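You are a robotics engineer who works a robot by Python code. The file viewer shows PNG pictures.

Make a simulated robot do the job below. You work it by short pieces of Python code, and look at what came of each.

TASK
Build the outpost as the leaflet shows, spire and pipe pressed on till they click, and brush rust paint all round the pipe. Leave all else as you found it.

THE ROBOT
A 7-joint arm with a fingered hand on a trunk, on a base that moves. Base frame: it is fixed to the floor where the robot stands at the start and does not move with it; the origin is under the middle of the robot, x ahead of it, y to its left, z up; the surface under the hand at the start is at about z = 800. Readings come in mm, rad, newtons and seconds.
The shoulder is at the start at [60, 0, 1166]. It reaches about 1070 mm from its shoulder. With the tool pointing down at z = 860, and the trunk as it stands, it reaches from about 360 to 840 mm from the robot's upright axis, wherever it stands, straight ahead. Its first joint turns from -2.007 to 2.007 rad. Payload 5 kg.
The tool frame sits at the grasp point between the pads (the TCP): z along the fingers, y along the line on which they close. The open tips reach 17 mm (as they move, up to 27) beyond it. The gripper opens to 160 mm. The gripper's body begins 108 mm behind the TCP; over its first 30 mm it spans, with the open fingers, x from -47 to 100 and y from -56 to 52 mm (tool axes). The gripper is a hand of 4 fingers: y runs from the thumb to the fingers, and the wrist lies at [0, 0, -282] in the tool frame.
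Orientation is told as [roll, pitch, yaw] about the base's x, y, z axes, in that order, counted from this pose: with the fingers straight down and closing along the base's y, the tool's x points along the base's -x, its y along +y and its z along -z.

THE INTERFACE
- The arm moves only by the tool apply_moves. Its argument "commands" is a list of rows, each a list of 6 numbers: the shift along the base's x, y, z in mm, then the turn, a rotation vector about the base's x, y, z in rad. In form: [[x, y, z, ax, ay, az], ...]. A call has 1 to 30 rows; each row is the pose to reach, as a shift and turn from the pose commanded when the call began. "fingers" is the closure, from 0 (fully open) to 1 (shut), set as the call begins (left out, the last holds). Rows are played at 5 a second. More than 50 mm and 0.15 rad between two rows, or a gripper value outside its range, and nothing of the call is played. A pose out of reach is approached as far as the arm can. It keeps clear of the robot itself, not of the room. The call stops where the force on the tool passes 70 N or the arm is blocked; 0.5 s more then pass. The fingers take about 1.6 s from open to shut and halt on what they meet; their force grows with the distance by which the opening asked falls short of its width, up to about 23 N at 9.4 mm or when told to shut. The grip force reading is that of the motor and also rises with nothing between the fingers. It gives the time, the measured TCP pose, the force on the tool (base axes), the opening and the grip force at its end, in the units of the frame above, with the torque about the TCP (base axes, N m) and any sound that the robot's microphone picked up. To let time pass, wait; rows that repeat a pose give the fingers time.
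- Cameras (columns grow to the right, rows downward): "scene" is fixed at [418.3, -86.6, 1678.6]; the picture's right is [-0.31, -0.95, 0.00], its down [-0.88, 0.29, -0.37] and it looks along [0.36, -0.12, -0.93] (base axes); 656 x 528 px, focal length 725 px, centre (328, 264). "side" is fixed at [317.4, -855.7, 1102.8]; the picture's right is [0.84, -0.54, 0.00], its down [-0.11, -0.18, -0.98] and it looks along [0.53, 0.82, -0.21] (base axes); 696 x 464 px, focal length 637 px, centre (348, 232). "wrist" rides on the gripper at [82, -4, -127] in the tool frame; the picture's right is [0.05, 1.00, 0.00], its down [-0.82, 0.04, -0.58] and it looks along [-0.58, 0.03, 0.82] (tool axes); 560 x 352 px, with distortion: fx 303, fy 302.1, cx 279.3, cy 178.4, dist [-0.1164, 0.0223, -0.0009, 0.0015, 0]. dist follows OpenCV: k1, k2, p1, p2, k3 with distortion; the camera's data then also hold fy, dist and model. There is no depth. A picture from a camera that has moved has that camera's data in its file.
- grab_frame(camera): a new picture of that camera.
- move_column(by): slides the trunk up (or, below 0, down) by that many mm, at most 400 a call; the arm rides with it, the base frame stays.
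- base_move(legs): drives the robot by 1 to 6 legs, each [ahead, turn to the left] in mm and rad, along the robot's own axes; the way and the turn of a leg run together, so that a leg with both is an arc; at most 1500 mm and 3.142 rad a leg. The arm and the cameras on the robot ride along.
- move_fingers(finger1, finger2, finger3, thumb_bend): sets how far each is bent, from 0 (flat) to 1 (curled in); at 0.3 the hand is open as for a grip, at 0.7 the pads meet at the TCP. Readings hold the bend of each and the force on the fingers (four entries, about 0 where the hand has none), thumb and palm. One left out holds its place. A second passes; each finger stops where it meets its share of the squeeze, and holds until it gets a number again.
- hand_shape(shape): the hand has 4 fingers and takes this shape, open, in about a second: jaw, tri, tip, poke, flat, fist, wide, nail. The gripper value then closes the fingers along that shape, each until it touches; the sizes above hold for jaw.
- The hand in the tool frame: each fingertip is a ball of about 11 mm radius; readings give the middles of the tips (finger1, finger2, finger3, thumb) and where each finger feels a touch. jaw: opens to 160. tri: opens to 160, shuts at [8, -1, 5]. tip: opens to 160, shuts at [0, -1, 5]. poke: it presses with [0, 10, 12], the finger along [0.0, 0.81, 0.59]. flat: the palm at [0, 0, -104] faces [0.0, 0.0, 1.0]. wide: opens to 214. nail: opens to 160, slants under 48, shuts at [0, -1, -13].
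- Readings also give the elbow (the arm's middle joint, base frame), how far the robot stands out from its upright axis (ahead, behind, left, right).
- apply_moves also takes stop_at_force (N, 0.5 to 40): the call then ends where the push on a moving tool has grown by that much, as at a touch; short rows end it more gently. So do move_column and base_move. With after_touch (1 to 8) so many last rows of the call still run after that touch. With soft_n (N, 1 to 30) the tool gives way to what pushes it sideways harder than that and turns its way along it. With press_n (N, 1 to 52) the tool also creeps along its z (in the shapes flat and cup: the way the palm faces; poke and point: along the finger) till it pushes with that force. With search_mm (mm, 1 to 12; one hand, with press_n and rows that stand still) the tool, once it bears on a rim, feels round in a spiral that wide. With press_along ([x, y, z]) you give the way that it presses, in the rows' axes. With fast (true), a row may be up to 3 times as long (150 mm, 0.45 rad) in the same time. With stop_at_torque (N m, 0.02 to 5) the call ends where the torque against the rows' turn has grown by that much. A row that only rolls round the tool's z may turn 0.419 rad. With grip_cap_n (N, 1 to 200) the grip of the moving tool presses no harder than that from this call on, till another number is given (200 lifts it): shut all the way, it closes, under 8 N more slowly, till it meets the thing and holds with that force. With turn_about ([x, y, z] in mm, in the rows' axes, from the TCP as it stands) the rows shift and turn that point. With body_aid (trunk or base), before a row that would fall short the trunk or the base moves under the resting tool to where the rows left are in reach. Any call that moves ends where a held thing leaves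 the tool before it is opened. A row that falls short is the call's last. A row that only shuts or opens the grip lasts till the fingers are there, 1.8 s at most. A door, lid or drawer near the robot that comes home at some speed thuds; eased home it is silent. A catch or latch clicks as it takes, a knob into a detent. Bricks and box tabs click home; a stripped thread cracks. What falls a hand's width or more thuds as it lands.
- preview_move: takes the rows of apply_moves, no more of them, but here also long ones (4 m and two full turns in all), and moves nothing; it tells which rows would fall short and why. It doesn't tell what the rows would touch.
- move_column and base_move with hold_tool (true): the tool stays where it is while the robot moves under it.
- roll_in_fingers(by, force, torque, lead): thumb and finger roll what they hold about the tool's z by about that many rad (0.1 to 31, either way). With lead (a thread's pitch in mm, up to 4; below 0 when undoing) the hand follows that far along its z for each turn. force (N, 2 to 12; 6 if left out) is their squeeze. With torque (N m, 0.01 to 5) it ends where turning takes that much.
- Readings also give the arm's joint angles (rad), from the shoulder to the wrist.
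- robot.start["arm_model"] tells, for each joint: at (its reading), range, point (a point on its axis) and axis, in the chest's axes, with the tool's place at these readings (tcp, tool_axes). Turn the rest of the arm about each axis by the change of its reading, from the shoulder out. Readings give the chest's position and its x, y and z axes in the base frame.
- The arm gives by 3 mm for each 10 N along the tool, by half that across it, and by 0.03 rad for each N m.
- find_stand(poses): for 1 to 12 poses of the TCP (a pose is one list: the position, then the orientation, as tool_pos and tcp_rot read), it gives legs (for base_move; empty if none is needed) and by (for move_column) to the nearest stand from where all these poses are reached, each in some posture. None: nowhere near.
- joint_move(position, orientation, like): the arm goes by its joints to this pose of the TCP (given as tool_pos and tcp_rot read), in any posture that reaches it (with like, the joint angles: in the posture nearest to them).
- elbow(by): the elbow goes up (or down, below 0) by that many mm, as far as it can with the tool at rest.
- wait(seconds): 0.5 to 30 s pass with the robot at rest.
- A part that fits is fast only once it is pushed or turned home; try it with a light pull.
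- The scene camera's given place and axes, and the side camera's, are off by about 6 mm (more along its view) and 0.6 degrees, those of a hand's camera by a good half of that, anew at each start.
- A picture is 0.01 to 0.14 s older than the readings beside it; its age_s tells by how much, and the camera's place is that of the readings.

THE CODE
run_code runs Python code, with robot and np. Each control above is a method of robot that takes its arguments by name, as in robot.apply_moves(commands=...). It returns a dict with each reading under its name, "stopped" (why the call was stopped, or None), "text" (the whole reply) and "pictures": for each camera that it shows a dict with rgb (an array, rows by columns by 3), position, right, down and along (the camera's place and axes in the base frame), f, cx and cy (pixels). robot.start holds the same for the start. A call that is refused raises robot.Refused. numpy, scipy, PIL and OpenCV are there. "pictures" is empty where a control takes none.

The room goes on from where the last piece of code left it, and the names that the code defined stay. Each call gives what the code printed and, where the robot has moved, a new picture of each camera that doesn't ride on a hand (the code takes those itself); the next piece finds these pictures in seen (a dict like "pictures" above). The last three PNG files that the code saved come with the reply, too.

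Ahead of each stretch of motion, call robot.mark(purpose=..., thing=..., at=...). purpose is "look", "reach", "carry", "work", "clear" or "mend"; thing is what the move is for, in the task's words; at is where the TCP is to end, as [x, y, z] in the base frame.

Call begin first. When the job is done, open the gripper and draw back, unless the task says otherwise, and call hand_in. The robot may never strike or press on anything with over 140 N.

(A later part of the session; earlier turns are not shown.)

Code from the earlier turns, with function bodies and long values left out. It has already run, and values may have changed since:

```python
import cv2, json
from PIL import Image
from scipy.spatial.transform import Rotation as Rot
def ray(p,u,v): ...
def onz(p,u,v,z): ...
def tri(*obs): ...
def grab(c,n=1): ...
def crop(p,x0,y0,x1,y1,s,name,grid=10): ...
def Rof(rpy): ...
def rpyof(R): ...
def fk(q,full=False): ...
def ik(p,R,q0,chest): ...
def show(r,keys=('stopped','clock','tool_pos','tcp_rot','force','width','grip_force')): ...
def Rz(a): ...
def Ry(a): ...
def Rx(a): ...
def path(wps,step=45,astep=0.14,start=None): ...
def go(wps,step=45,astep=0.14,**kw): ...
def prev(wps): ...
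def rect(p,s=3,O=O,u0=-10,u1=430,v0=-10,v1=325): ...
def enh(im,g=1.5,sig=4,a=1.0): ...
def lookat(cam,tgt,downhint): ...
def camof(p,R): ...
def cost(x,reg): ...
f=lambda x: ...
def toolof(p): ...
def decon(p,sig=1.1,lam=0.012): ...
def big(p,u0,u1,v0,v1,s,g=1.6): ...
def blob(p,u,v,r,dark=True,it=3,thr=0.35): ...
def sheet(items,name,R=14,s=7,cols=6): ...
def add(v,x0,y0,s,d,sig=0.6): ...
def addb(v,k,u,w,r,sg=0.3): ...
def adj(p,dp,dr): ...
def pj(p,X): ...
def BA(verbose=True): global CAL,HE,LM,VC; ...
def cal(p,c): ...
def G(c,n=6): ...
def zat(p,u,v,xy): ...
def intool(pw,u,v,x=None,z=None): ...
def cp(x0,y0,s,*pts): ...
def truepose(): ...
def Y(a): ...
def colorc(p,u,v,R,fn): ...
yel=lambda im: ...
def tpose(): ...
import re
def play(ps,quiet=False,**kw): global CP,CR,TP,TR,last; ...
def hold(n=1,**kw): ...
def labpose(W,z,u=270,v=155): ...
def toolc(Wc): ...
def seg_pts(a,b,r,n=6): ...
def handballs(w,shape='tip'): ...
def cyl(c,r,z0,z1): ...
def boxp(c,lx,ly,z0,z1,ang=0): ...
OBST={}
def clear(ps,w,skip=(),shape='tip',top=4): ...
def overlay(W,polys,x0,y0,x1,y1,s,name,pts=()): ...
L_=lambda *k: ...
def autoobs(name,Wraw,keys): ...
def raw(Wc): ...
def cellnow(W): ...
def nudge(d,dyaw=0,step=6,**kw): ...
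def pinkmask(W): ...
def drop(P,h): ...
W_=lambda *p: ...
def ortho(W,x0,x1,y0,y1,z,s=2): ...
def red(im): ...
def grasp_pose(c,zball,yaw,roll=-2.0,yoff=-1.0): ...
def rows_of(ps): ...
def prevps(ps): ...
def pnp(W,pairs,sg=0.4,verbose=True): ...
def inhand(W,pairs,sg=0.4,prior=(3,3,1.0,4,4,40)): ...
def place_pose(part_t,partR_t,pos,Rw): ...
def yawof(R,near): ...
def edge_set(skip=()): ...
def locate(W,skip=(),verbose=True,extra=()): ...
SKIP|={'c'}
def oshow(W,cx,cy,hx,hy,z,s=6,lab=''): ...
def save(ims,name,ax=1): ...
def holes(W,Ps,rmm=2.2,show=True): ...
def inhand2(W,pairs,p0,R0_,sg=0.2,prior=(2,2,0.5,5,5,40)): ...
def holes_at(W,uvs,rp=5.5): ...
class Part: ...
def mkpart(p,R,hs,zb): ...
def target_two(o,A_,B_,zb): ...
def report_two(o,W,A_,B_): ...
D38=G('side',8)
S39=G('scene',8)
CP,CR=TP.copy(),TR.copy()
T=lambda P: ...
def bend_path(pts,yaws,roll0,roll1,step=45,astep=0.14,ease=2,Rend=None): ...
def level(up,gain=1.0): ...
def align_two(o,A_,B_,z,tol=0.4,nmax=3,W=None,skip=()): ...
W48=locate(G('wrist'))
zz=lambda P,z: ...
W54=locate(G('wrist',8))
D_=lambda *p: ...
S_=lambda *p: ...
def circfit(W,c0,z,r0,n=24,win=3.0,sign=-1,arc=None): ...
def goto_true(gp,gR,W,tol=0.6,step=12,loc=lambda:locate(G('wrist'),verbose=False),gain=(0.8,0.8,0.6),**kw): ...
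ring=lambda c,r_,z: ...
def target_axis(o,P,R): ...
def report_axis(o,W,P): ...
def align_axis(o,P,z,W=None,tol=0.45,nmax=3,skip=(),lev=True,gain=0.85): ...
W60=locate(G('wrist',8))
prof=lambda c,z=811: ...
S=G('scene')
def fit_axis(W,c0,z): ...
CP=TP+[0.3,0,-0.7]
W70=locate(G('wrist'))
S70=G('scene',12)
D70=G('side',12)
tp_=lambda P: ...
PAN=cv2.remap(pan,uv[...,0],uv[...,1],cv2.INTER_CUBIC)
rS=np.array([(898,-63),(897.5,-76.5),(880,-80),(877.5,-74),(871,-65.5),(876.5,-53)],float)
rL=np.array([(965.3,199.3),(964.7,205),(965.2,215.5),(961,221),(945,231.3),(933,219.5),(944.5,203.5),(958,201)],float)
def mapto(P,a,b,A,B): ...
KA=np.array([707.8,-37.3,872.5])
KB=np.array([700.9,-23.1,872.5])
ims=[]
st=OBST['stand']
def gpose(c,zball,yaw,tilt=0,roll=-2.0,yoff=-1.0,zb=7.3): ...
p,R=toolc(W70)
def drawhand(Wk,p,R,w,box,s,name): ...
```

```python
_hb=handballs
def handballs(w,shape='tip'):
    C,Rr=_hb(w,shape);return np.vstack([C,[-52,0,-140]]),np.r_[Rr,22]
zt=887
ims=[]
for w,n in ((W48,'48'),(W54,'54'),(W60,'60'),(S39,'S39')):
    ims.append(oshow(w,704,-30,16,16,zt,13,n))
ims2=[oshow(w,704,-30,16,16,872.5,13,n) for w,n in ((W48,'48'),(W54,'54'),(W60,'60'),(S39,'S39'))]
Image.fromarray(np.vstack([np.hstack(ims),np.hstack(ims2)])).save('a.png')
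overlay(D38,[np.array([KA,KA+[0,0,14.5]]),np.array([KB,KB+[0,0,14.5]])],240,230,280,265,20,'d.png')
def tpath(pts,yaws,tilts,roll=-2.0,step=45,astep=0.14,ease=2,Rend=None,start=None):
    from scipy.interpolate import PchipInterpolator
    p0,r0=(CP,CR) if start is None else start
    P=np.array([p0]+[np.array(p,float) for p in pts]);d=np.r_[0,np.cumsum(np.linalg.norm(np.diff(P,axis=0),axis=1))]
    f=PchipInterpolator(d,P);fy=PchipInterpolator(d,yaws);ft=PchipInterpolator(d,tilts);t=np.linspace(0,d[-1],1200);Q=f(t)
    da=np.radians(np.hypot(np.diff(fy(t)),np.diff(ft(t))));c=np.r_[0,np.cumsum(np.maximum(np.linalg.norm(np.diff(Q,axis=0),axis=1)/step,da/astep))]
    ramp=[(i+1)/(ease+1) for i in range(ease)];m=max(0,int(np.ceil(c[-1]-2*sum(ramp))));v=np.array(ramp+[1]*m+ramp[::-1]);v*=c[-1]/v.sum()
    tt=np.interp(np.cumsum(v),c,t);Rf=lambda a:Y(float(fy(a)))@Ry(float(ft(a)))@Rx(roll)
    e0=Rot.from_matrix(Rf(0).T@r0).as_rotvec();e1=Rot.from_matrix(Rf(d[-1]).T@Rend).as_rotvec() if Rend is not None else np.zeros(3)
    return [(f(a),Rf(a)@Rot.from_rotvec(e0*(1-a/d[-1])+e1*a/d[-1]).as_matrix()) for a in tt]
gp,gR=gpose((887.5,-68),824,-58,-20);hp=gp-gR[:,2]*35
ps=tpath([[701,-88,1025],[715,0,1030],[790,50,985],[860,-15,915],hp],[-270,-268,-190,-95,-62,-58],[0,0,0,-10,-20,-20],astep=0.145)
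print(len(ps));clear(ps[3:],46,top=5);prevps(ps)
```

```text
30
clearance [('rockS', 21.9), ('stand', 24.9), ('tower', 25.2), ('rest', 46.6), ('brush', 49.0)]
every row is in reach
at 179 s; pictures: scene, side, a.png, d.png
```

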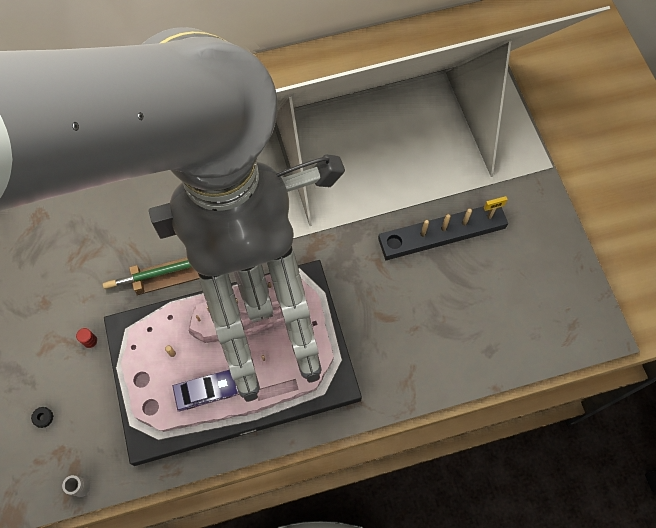

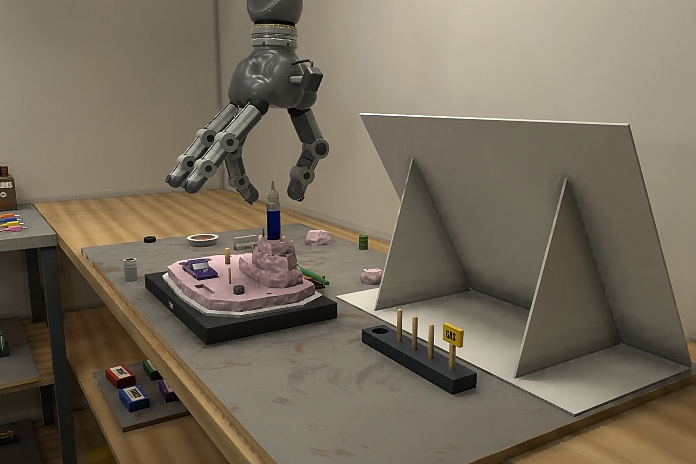

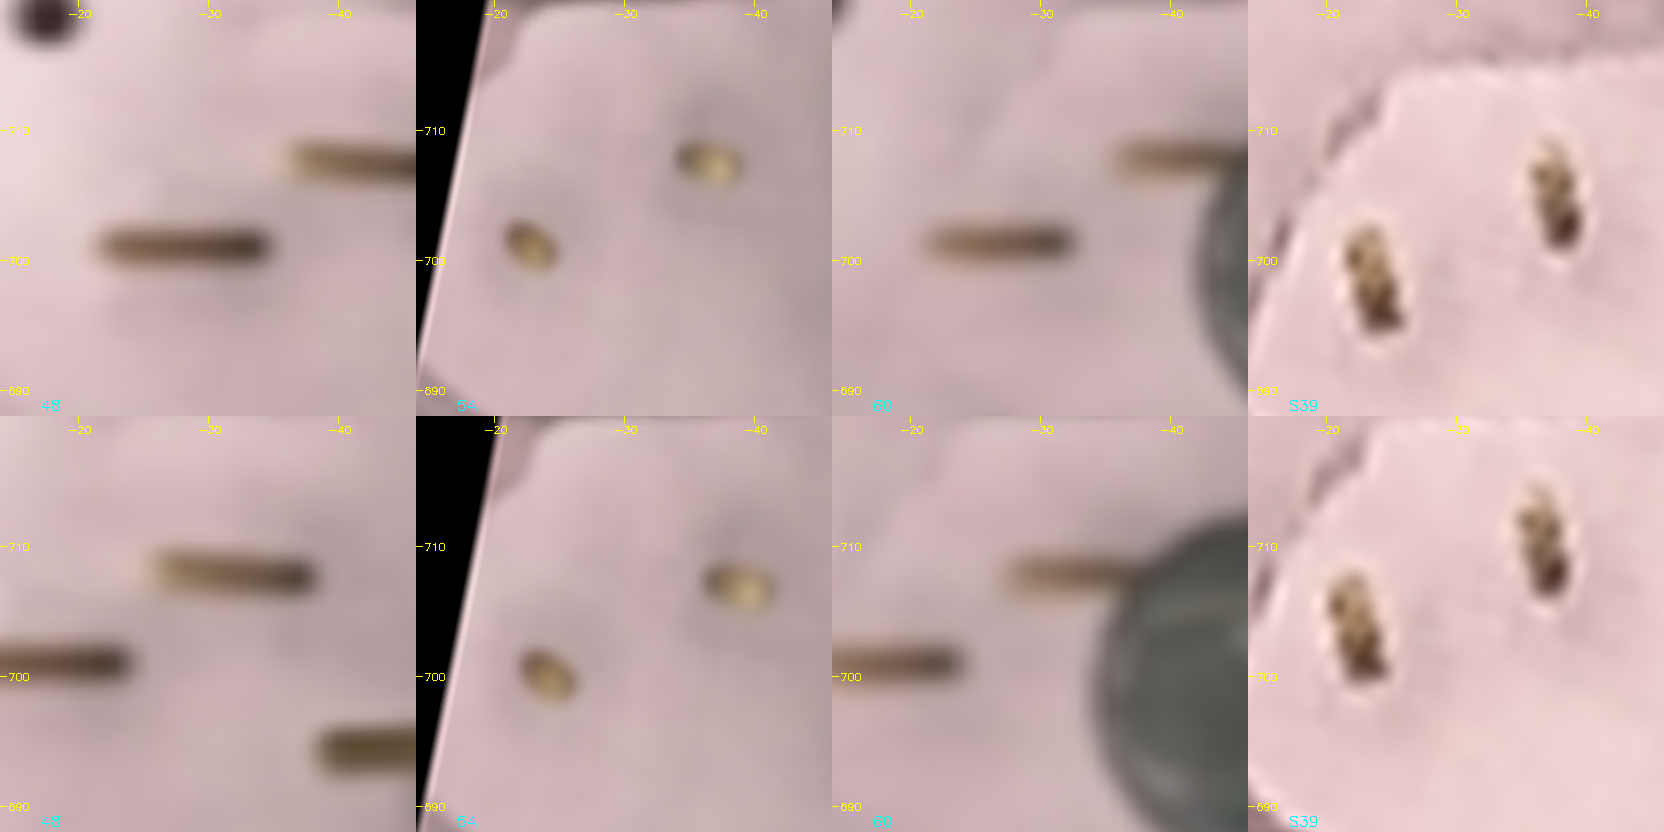

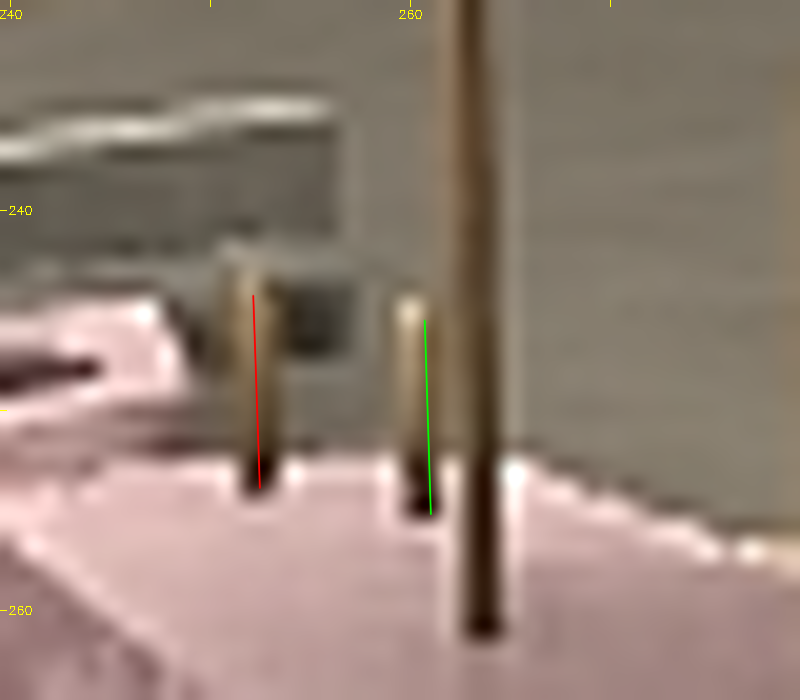

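```python
KA=np.array([707.7,-37.1,872.5]);KB=np.array([701.1,-23.1,872.5])
robot.mark(purpose='reach',thing='small rock',at=[float(a) for a in gp])
r=play(ps,fingers=0.69)
W71=G('wrist');Image.fromarray(cv2.resize(W71['rgb'],None,fx=2,fy=2,interpolation=cv2.INTER_CUBIC)).save('w.png')
h=holes(W71,[LM['rSa'],LM['rSb']]);print(h,pj(W71,[LM['rSa'],LM['rSb']]))
save([oshow(W71,885,-68,30,30,830.8,9,'top'),oshow(W71,885,-68,30,30,820,9,'820')],'a.png')
```

```text
t 185.9 true [878.1 -54.5 862.4] err [-1.3  1.5 -1.4] [ 5. -2.  3.] F [0.5, 0.2, 0.4] w 48.1 grip 0.0 ff [0.1, 0.0, 0.0, 0.1, 0.0, 0.0] 
[(276.93219688243875, 145.11180219611458), (273.90898726628546, 127.18316553828885)] [[275.2 144.7]
 [270.6 127.7]]
at 186 s; pictures: scene, side, w.png, a.png
```

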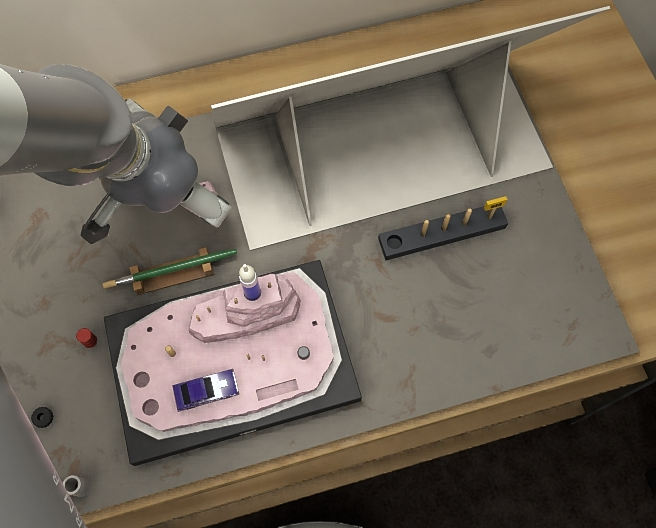

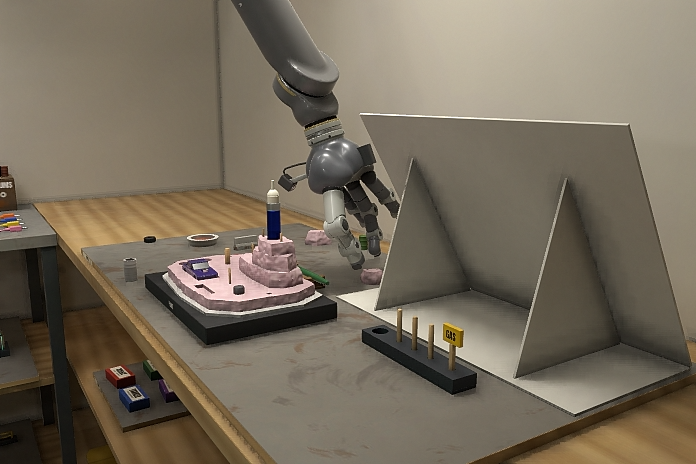

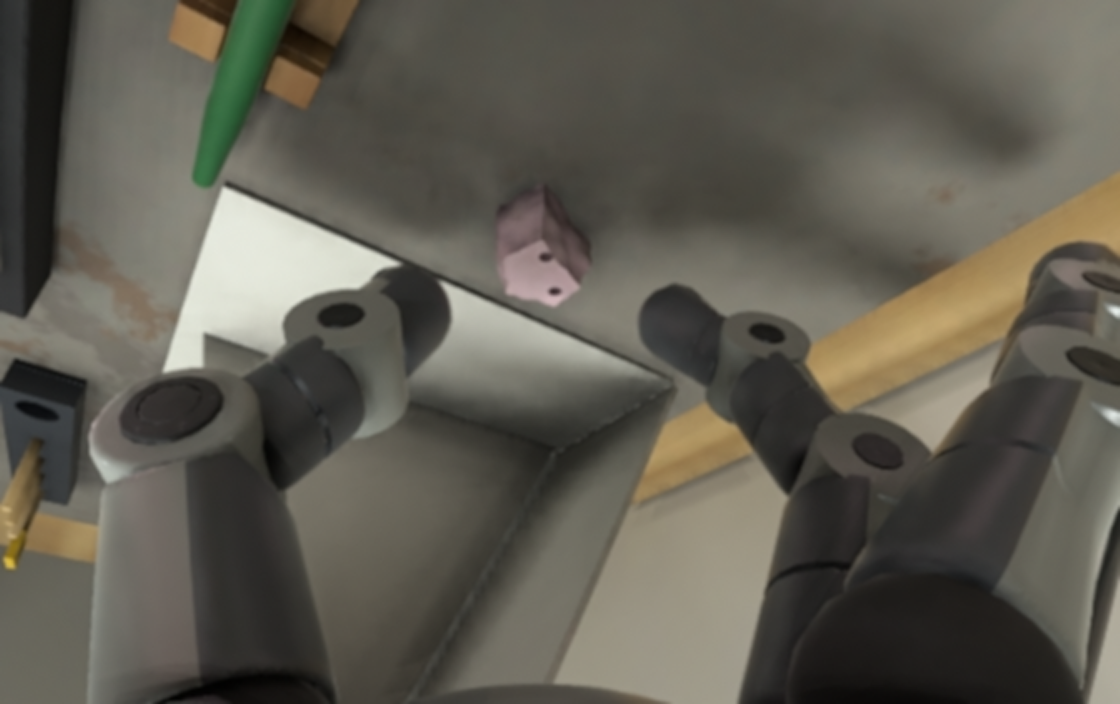

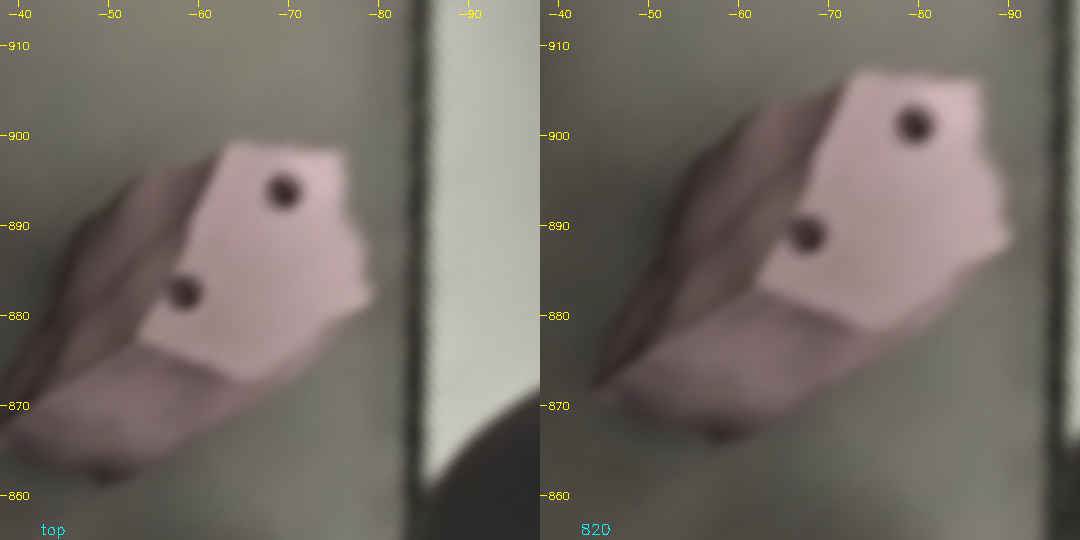

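```python
gp,gR=gpose((888.3,-69.0),822.5,-58,-20)
err=toolc(W71)[0]-CP;print(err)
t=gp-err*[0.7,0.7,0.5]
ps=path([(t-gR[:,2]*9,gR)],step=14)
r=play(ps,quiet=True)
r=go([(t,gR)],step=3,stop_at_force=1.5)
W72=G('wrist');Image.fromarray(cv2.resize(W72['rgb'],None,fx=2,fy=2,interpolation=cv2.INTER_CUBIC)).save('w.png')
p,R=toolc(W72);tips=[p+R@np.array(a) for a in r['fingertips']];print(tips)
save([oshow(W72,885,-68,40,40,830.8,7,'top'),oshow(W72,885,-68,40,40,823,7,'823')],'a.png')
```

```text
[-1.3  1.5 -1.4]
t 187.8 true [885.7 -65.2 832.9] err [-2.   1.3 -0.8] [ 5. -1.  2.] F [-0.3, 1.1, 0.8] w 48.5 grip 0.0 ff [0.1, 0.0, 0.0, 0.0, 1.1, 0.0] STOP stopped in row 3: the force on the tool changed by as much as was aske
   >> touch: [-, -, -, [8.2, -42.0, 18.4]]
[array([971.3,  28.9, 841.4]), array([916.5, -48.2, 827.5]), array([1001.7,  -17.6,  861.3]), array([854.9, -86. , 827.4])]
at 188 s; pictures: scene, side, w.png, a.png
```

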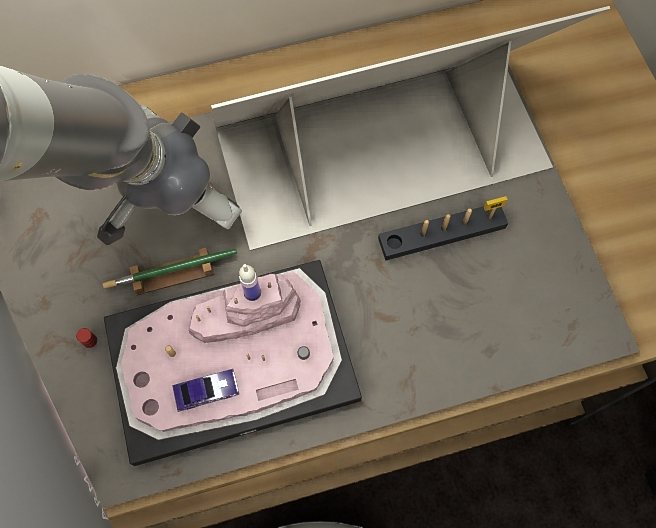

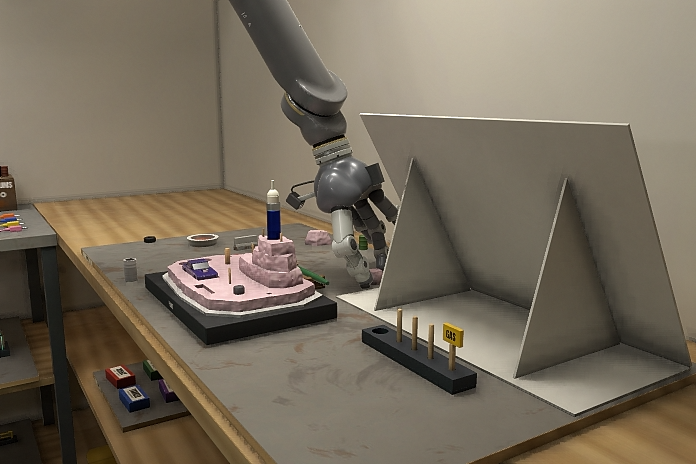

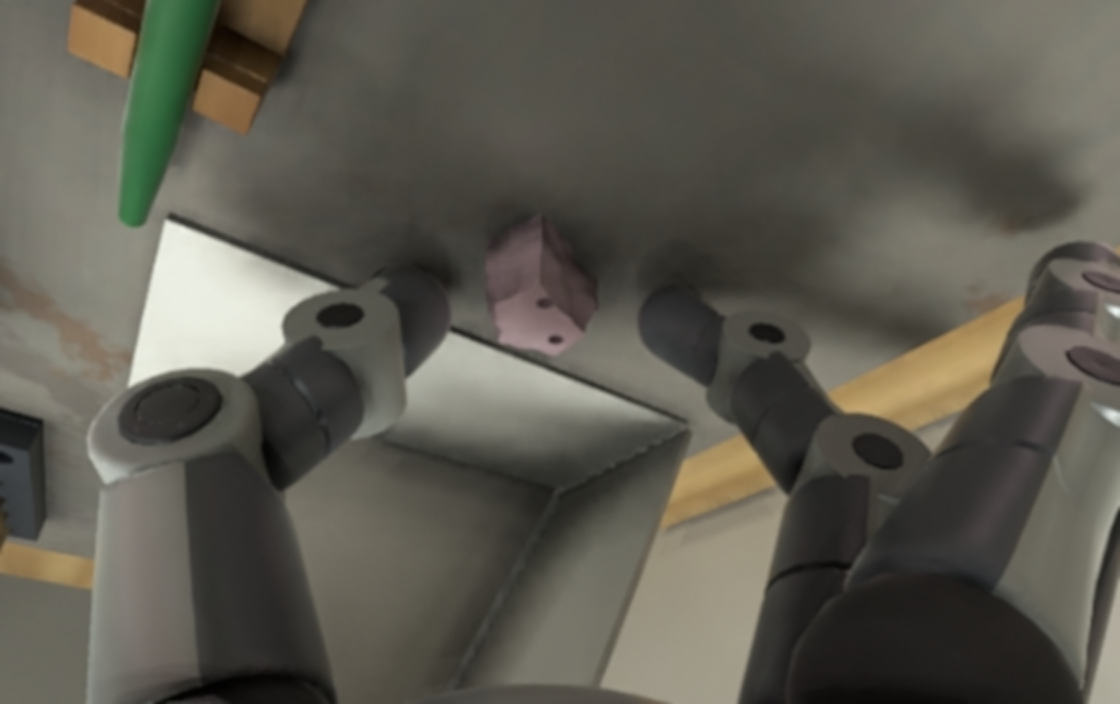

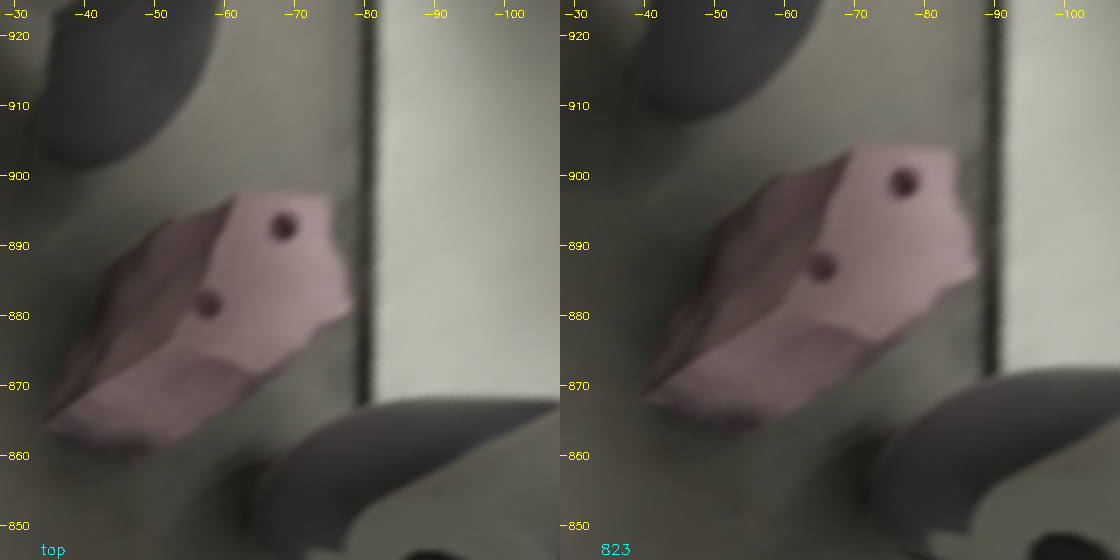

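```python
r=go([(CP+[1.9,-1.7,0.2],CR)],step=6,quiet=True)
W73=G('wrist')
r=hold(1,fingers=1.0,grip_cap_n=6)
print(r['fingertips'])
W74=G('wrist')
save([crop(W73,210,90,340,200,6,'a.png'),crop(W74,210,90,340,200,6,'a.png')],'a.png')
def normals(r):
    out=[]
    for l in r['text'].split('\n'):
        if l.startswith('touch'):
            T=eval(l[6:].replace('-,','None,').replace(', -]',', None]'))
            for t,c in zip(T,r['fingertips']):
                if t is not None:
                    n=TR@(np.array(t)-np.array(c));print('n',(n/np.linalg.norm(n)).round(2),'len',round(np.linalg.norm(n),1),'az',round(np.degrees(np.arctan2(n[1],n[0]))),'el',round(np.degrees(np.arcsin(n[2]/np.linalg.norm(n)))))
normals(r)
```

```text
t 190.2 true [886.6 -66.9 832.8] err [-3.   1.3 -1.1] [ 5. -3.  0.] F [-0.4, -1.0, -0.6] w 24.7 grip 5.8 ff [0.1, 3.9, 0.0, 0.1, 4.2, 0.0] 
   >> mean force: [-0.08, 0.02, 0.43]
   >> touch: [-, [0.4, 13.4, 9.1], -, [1.0, -15.4, 7.0]]
[[30.3, 113.1, -3.9], [0.0, 21.2, 5.3], [-30.2, 112.0, -6.7], [-0.4, -24.7, 3.4]]
n [-0.7 -0.6 -0.5] len 8.7 az -140 el -27
n [ 0.8  0.5 -0.3] len 10.1 az 33 el -20
at 190 s; pictures: scene, side, a.png
```

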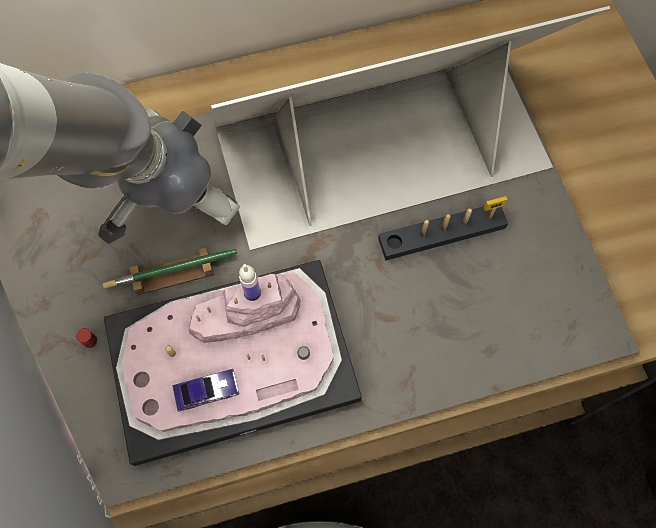

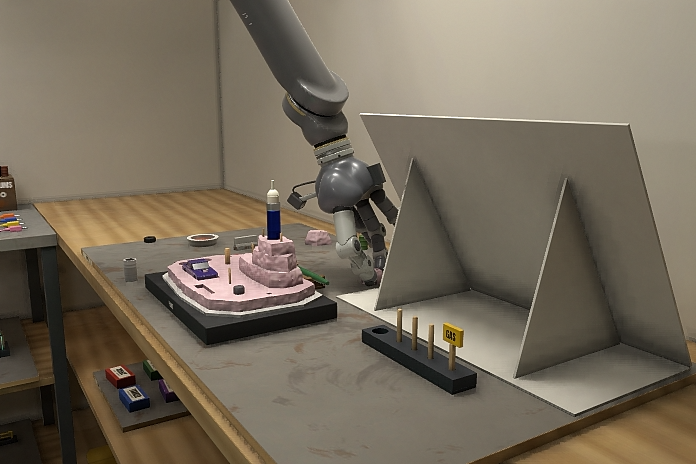

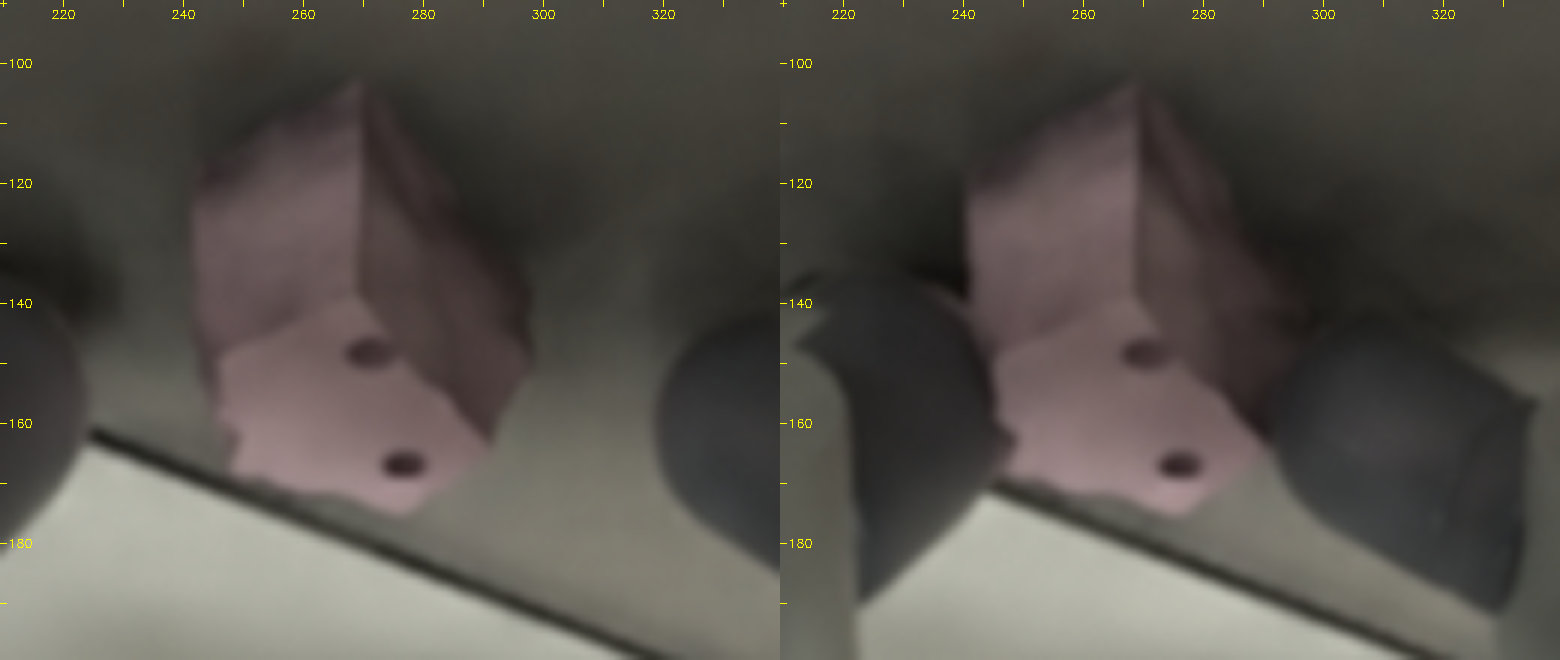

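```python
robot.mark(purpose='carry',thing='small rock',at=[704,-33,895])
p=CP.copy();up=-CR[:,2];dirn=np.array([-0.1,0.15,1])
r=play([(p+dirn*z,CR) for z in (1.5,4,7.5,12)]);normals(r)
W75=G('wrist')
for w in (W74,W75): print(holes_at(w,[(276,167),(270.5,148.5)],4.5))
save([crop(W74,210,90,340,200,6,'a.png'),crop(W75,210,90,340,200,6,'a.png')],'a.png')
```

```text
t 191.4 true [886.4 -65.6 845. ] err [-2.   0.7 -0.9] [ 6. -5.  2.] F [0.5, -0.1, -0.2] w 24.7 grip 5.9 ff [0.0, 3.8, 0.0, 0.1, 4.0, 0.1] 
   >> touch: [-, [1.7, 13.0, 8.6], -, [1.4, -14.8, 7.4]]
n [-0.8 -0.4 -0.5] len 9.0 az -151 el -26
n [ 0.8  0.5 -0.4] len 10.8 az 35 el -22
[(276.2161245381307, 166.9522078866073), (270.9349181193872, 148.3232611375242)]
[(276.2861121201114, 166.9206925777939), (270.85591618087284, 148.51142271939497)]
at 191 s; pictures: scene, side, a.png
```

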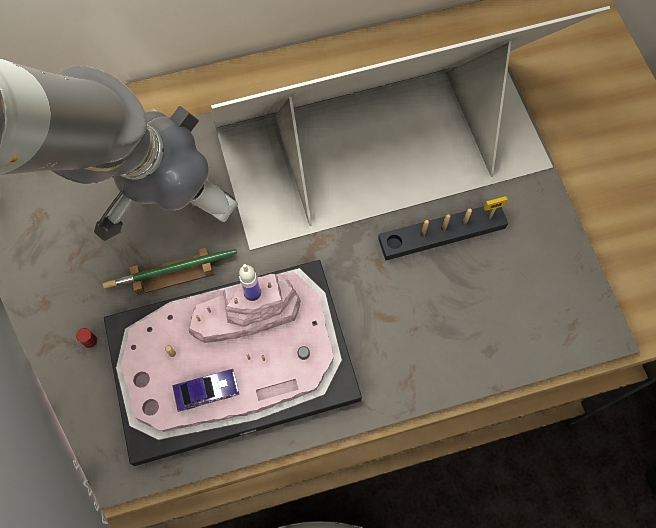

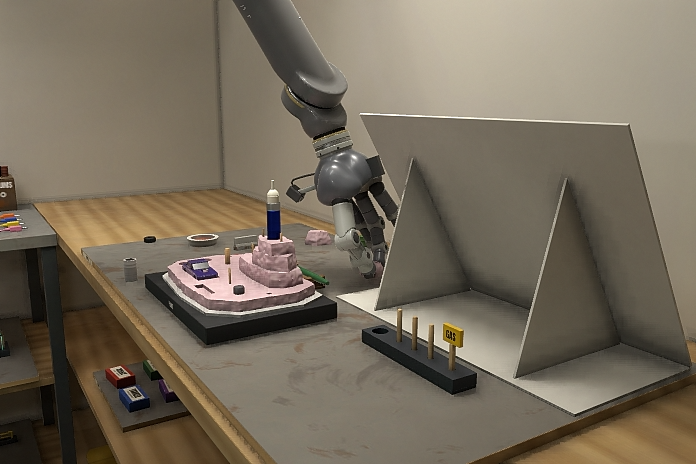

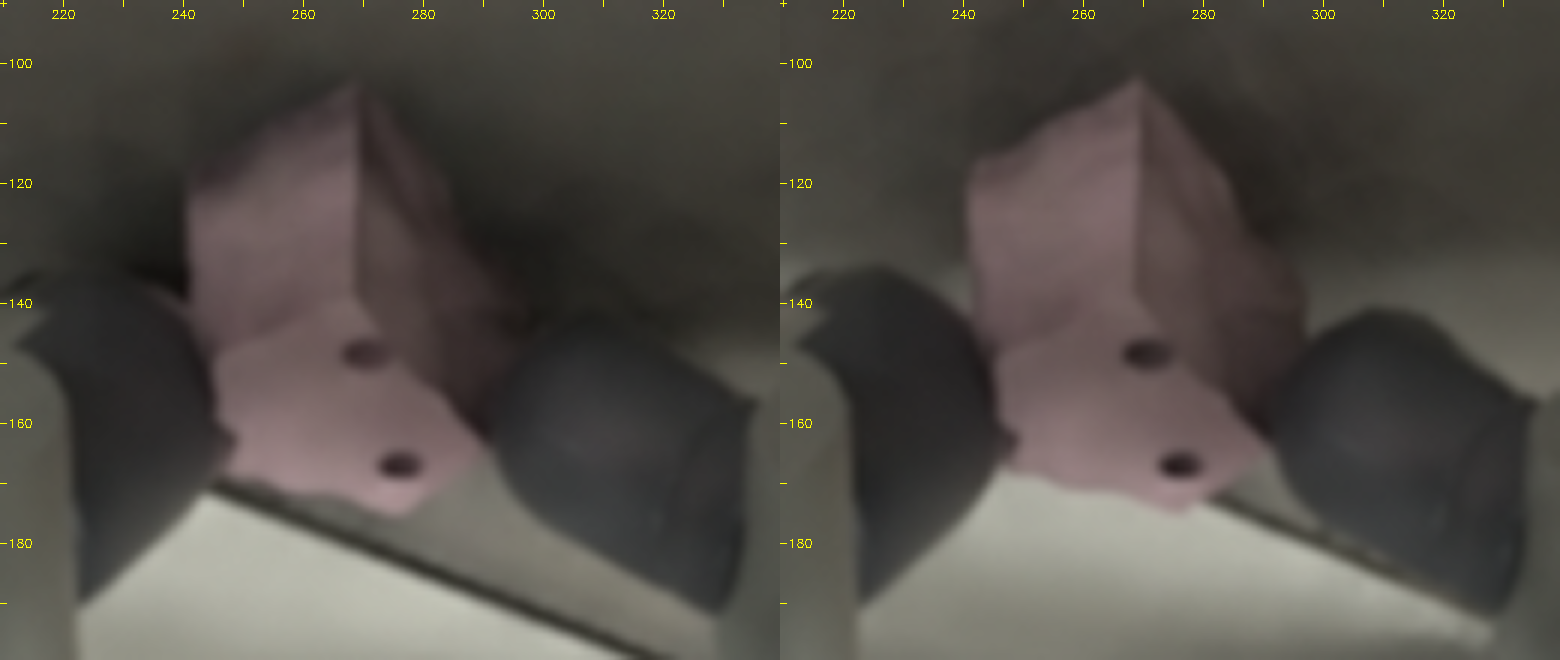

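```python
hs=[LM['rSa'],LM['rSb']]
h73=holes_at(W73,[(276.7,167),(271.3,148.5)],4.5);print(h73)
c73=pnp(W73,list(zip(hs,h73)));p73,R73=toolc(c73);print(p73,toolc(W73)[0])
h75=holes_at(W75,[(276,167),(270.5,148.5)],4.5)
pS,RS=inhand2(W75,list(zip(hs,h75)),p73,R73)
oS=mkpart(pS,RS,hs,811)
tp,tR=target_two(oS,KA,KB,894.5);print(tp,np.degrees(rpyof(tR)),yawof(tR,-77))
OBST['kA']=cyl(KA,1.5,872,889);OBST['kB']=cyl(KB,1.5,872,889)
ps=tpath([[868,-40,893],[790,-8,930],[725,-20,930],tp],[-58,-60,-69,-76,-77.5],[-20]*5,step=30,Rend=tR)
clear(ps,25,skip=('rockS',),top=6);prevps(ps)
tq,_=target_two(oS,KA,KB,872.5);clear([(tq,tR)],25,skip=('rockS',),top=6);clear([(tq,tR)],40,skip=('rockS',),top=6)
SKIP|={'rSa'}
r=play(ps);normals(r)
W76=locate(G('wrist'));report_two(oS,W76,KA,KB)
print(holes_at(W76,[(276,167),(270.5,148.5)],4.5))
Image.fromarray(cv2.resize(W76['rgb'],None,fx=2,fy=2,interpolation=cv2.INTER_CUBIC)).save('w.png')
def rockpolys(W):
    p,R=toolc(W);T=lambda P:p+(R@(RS.T@(P-pS).T)).T
    return [T(np.c_[rS,np.full(len(rS),830.8)]),T(np.c_[rS,np.full(len(rS),811.)]),T(np.array([LM['rSa'],LM['rSa']-[0,0,20]])),T(np.array([LM['rSb'],LM['rSb']-[0,0,20]]))]
overlay(W76,rockpolys(W76),210,70,340,200,7,'a.png',pts=[KA,KB,KA+[0,0,16],KB+[0,0,16]])
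D=G('side',12);overlay(D,rockpolys(W76),225,210,285,265,14,'d.png',pts=[KA,KB,KA+[0,0,16],KB+[0,0,16]])
```

```text
[(276.86230479881453, 166.8436110794483), (271.77941450102344, 148.14147491161697)]
pnp [ 0.1 -0.5  0.6] [[0.2, -0.0], [-0.2, 0.1]]
[886.5 -67.5 833.5] [886.4 -67.  832.9]
inhand [ 0.2  0.4  0.1 -0.6 -0.7  3. ] [[0.0, 0.1], [-0.0, -0.1]]
[703.2 -32.7 917.1] [  2.3 -19.9 -78.1] -77.33047986998356
clearance [('slab3', 7.5), ('slab2', 14.9), ('stand', 19.0), ('kA', 19.1), ('skL', 21.0), ('kB', 21.3)]
every row is in reach
clearance [('slab1', 5.0), ('slab2', 6.1), ('kA', 8.1), ('slab3', 8.4), ('kB', 13.3), ('skL', 20.9)]
clearance [('slab1', 4.7), ('slab2', 5.8), ('slab3', 8.0), ('kA', 15.5), ('kB', 20.3), ('skL', 23.6)]
t 194.0 true [702.7 -31.6 917.9] err [-0.4  1.1  0.8] [-0. -2. -3.] F [-0.1, -0.4, -0.6] w 24.7 grip 5.9 ff [0.0, 3.7, 0.1, 0.1, 4.0, 0.1] 
   >> touch: [-, [1.5, 13.0, 9.0], -, [0.8, -14.7, 7.1]]
n [-0.9 -0.2 -0.5] len 9.1 az -169 el -28
n [ 0.9  0.2 -0.3] len 10.7 az 12 el -19
locate [-0.8  0.5 -0.8] [-0.  -0.  -0.4] [('H3', -0.1, -0.1)] {'bB': (9, -0.1), 'bF': (9, -0.0), 'bL': (3, -0.3), 'bR': (3, -0.5)}
bottom z 894.6 894.6 off [ 1.2 -1.6] [ 1.2 -1.7] dyaw 0.16 tilt [-1.  0.]
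[(276.6244209101929, 166.94404089572157), (271.4134998871248, 148.2664609827677)]
at 194 s; pictures: scene, side, w.png, a.png, d.png
```

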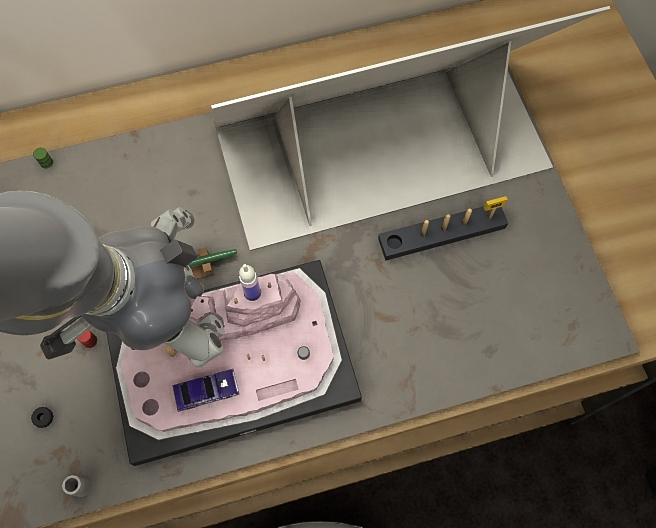

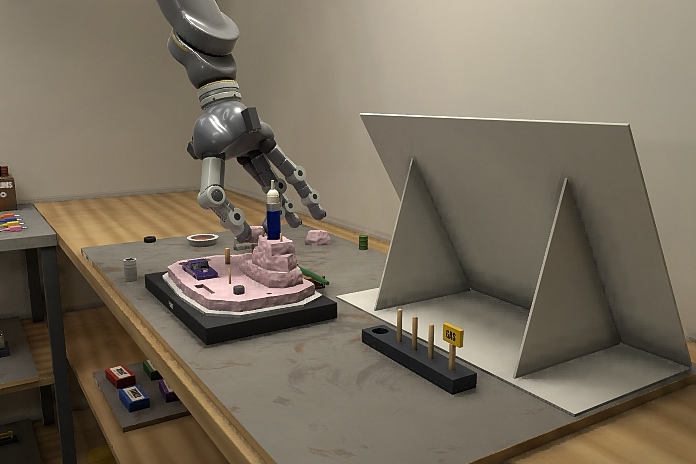

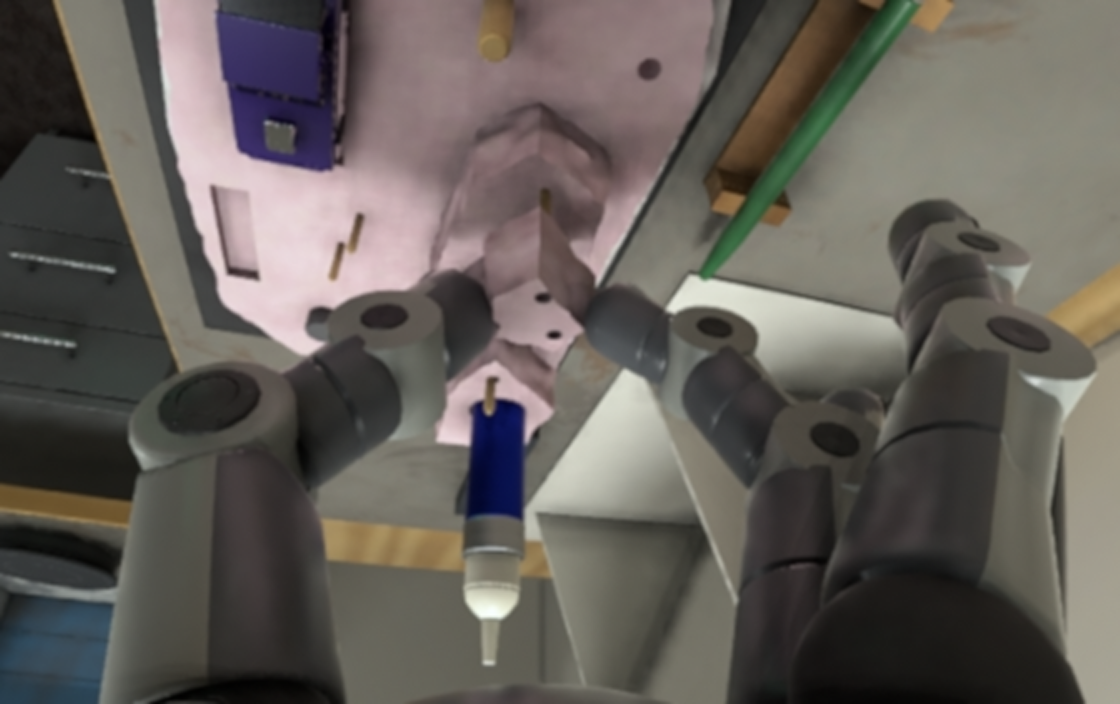

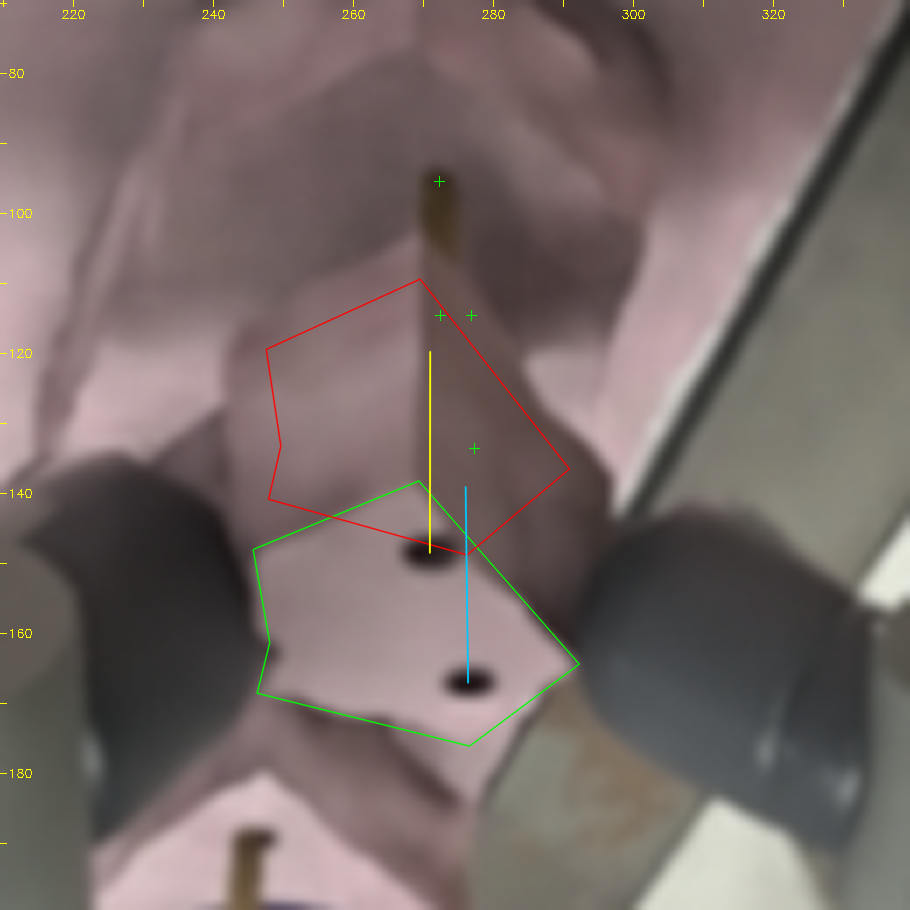

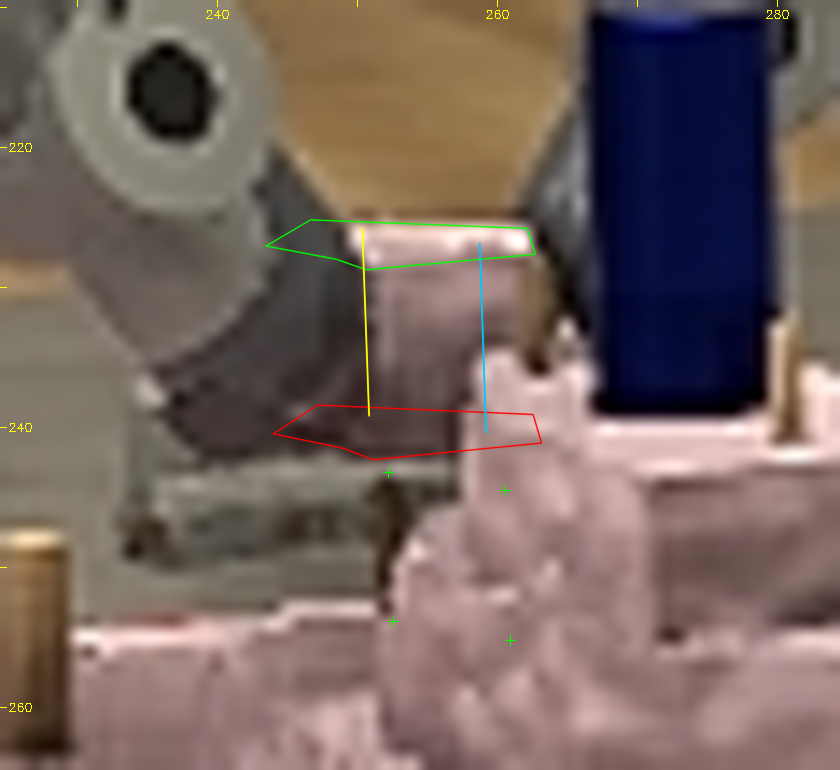

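```python
r=go([(CP+[1.0,-1.3,-4.2],CR)],step=6,quiet=True)
W77=locate(G('wrist'));e,da,zb,up=report_two(oS,W77,KA,KB)
overlay(W77,rockpolys(W77),210,70,340,200,7,'a.png',pts=[KA,KB,KA+[0,0,16],KB+[0,0,16]])
if np.linalg.norm(e)<1.0:
    p=CP+np.array([*(0.6*e),0]);dz=zb-872.5
    r=play([(p+[0,0,-z],CR) for z in list(np.arange(1.5,dz+2.5,2.5))],stop_at_force=1.5);normals(r)
    W78=locate(G('wrist'));report_two(oS,W78,KA,KB);print(holes_at(W78,[(276,167),(270.5,148.5)],4.5))
    overlay(W78,rockpolys(W78),210,70,340,200,7,'b.png',pts=[KA,KB,KA+[0,0,16],KB+[0,0,16]])
    D=G('side',12);overlay(D,rockpolys(W78),225,210,285,265,14,'d.png',pts=[KA,KB,KA+[0,0,16],KB+[0,0,16]])
```

```text
locate [-0.7  0.5 -0.6] [ 0.2 -0.6  0.8] [('H3', -0.0, 0.1)] {'bB': (9, -0.0), 'bF': (9, -0.1), 'bL': (3, -0.6), 'bR': (3, -0.2)}
bottom z 890.5 890.5 off [0.6 0. ] [ 0.6 -0.1] dyaw 0.0 tilt [-0.  0.]
t 196.9 true [703.2 -31.7 894.8] err [-1.3  2.3  0. ] [-1. -1. -2.] F [-0.6, 0.1, 0.7] w 22.9 grip 6.2 ff [0.1, 3.4, 0.1, 0.1, 3.7, 0.0] STOP stopped in row 8: the force on the tool changed by as much as was aske
   >> touch: [-, [0.3, 12.1, 7.6], -, [1.4, -15.8, 7.5]]
n [-0.9 -0.2 -0.4] len 8.2 az -165 el -23
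n [ 0.9  0.1 -0.5] len 9.9 az 7 el -28
locate [-0.   0.5  0.1] [-0.2  0.  -0.2] [('H3', -0.0, -0.0)] {'bB': (9, -0.1), 'bF': (9, -0.0), 'bL': (3, -0.3), 'bR': (3, -0.5)}
bottom z 872.3 872.3 off [-0.1 -1.4] [-0.1 -1.5] dyaw 0.11 tilt [-1.  1.]
[(275.6228703765222, 168.12275173454572), (271.16769430974915, 149.51562378967918)]
at 197 s; pictures: scene, side, a.png, b.png, d.png
```

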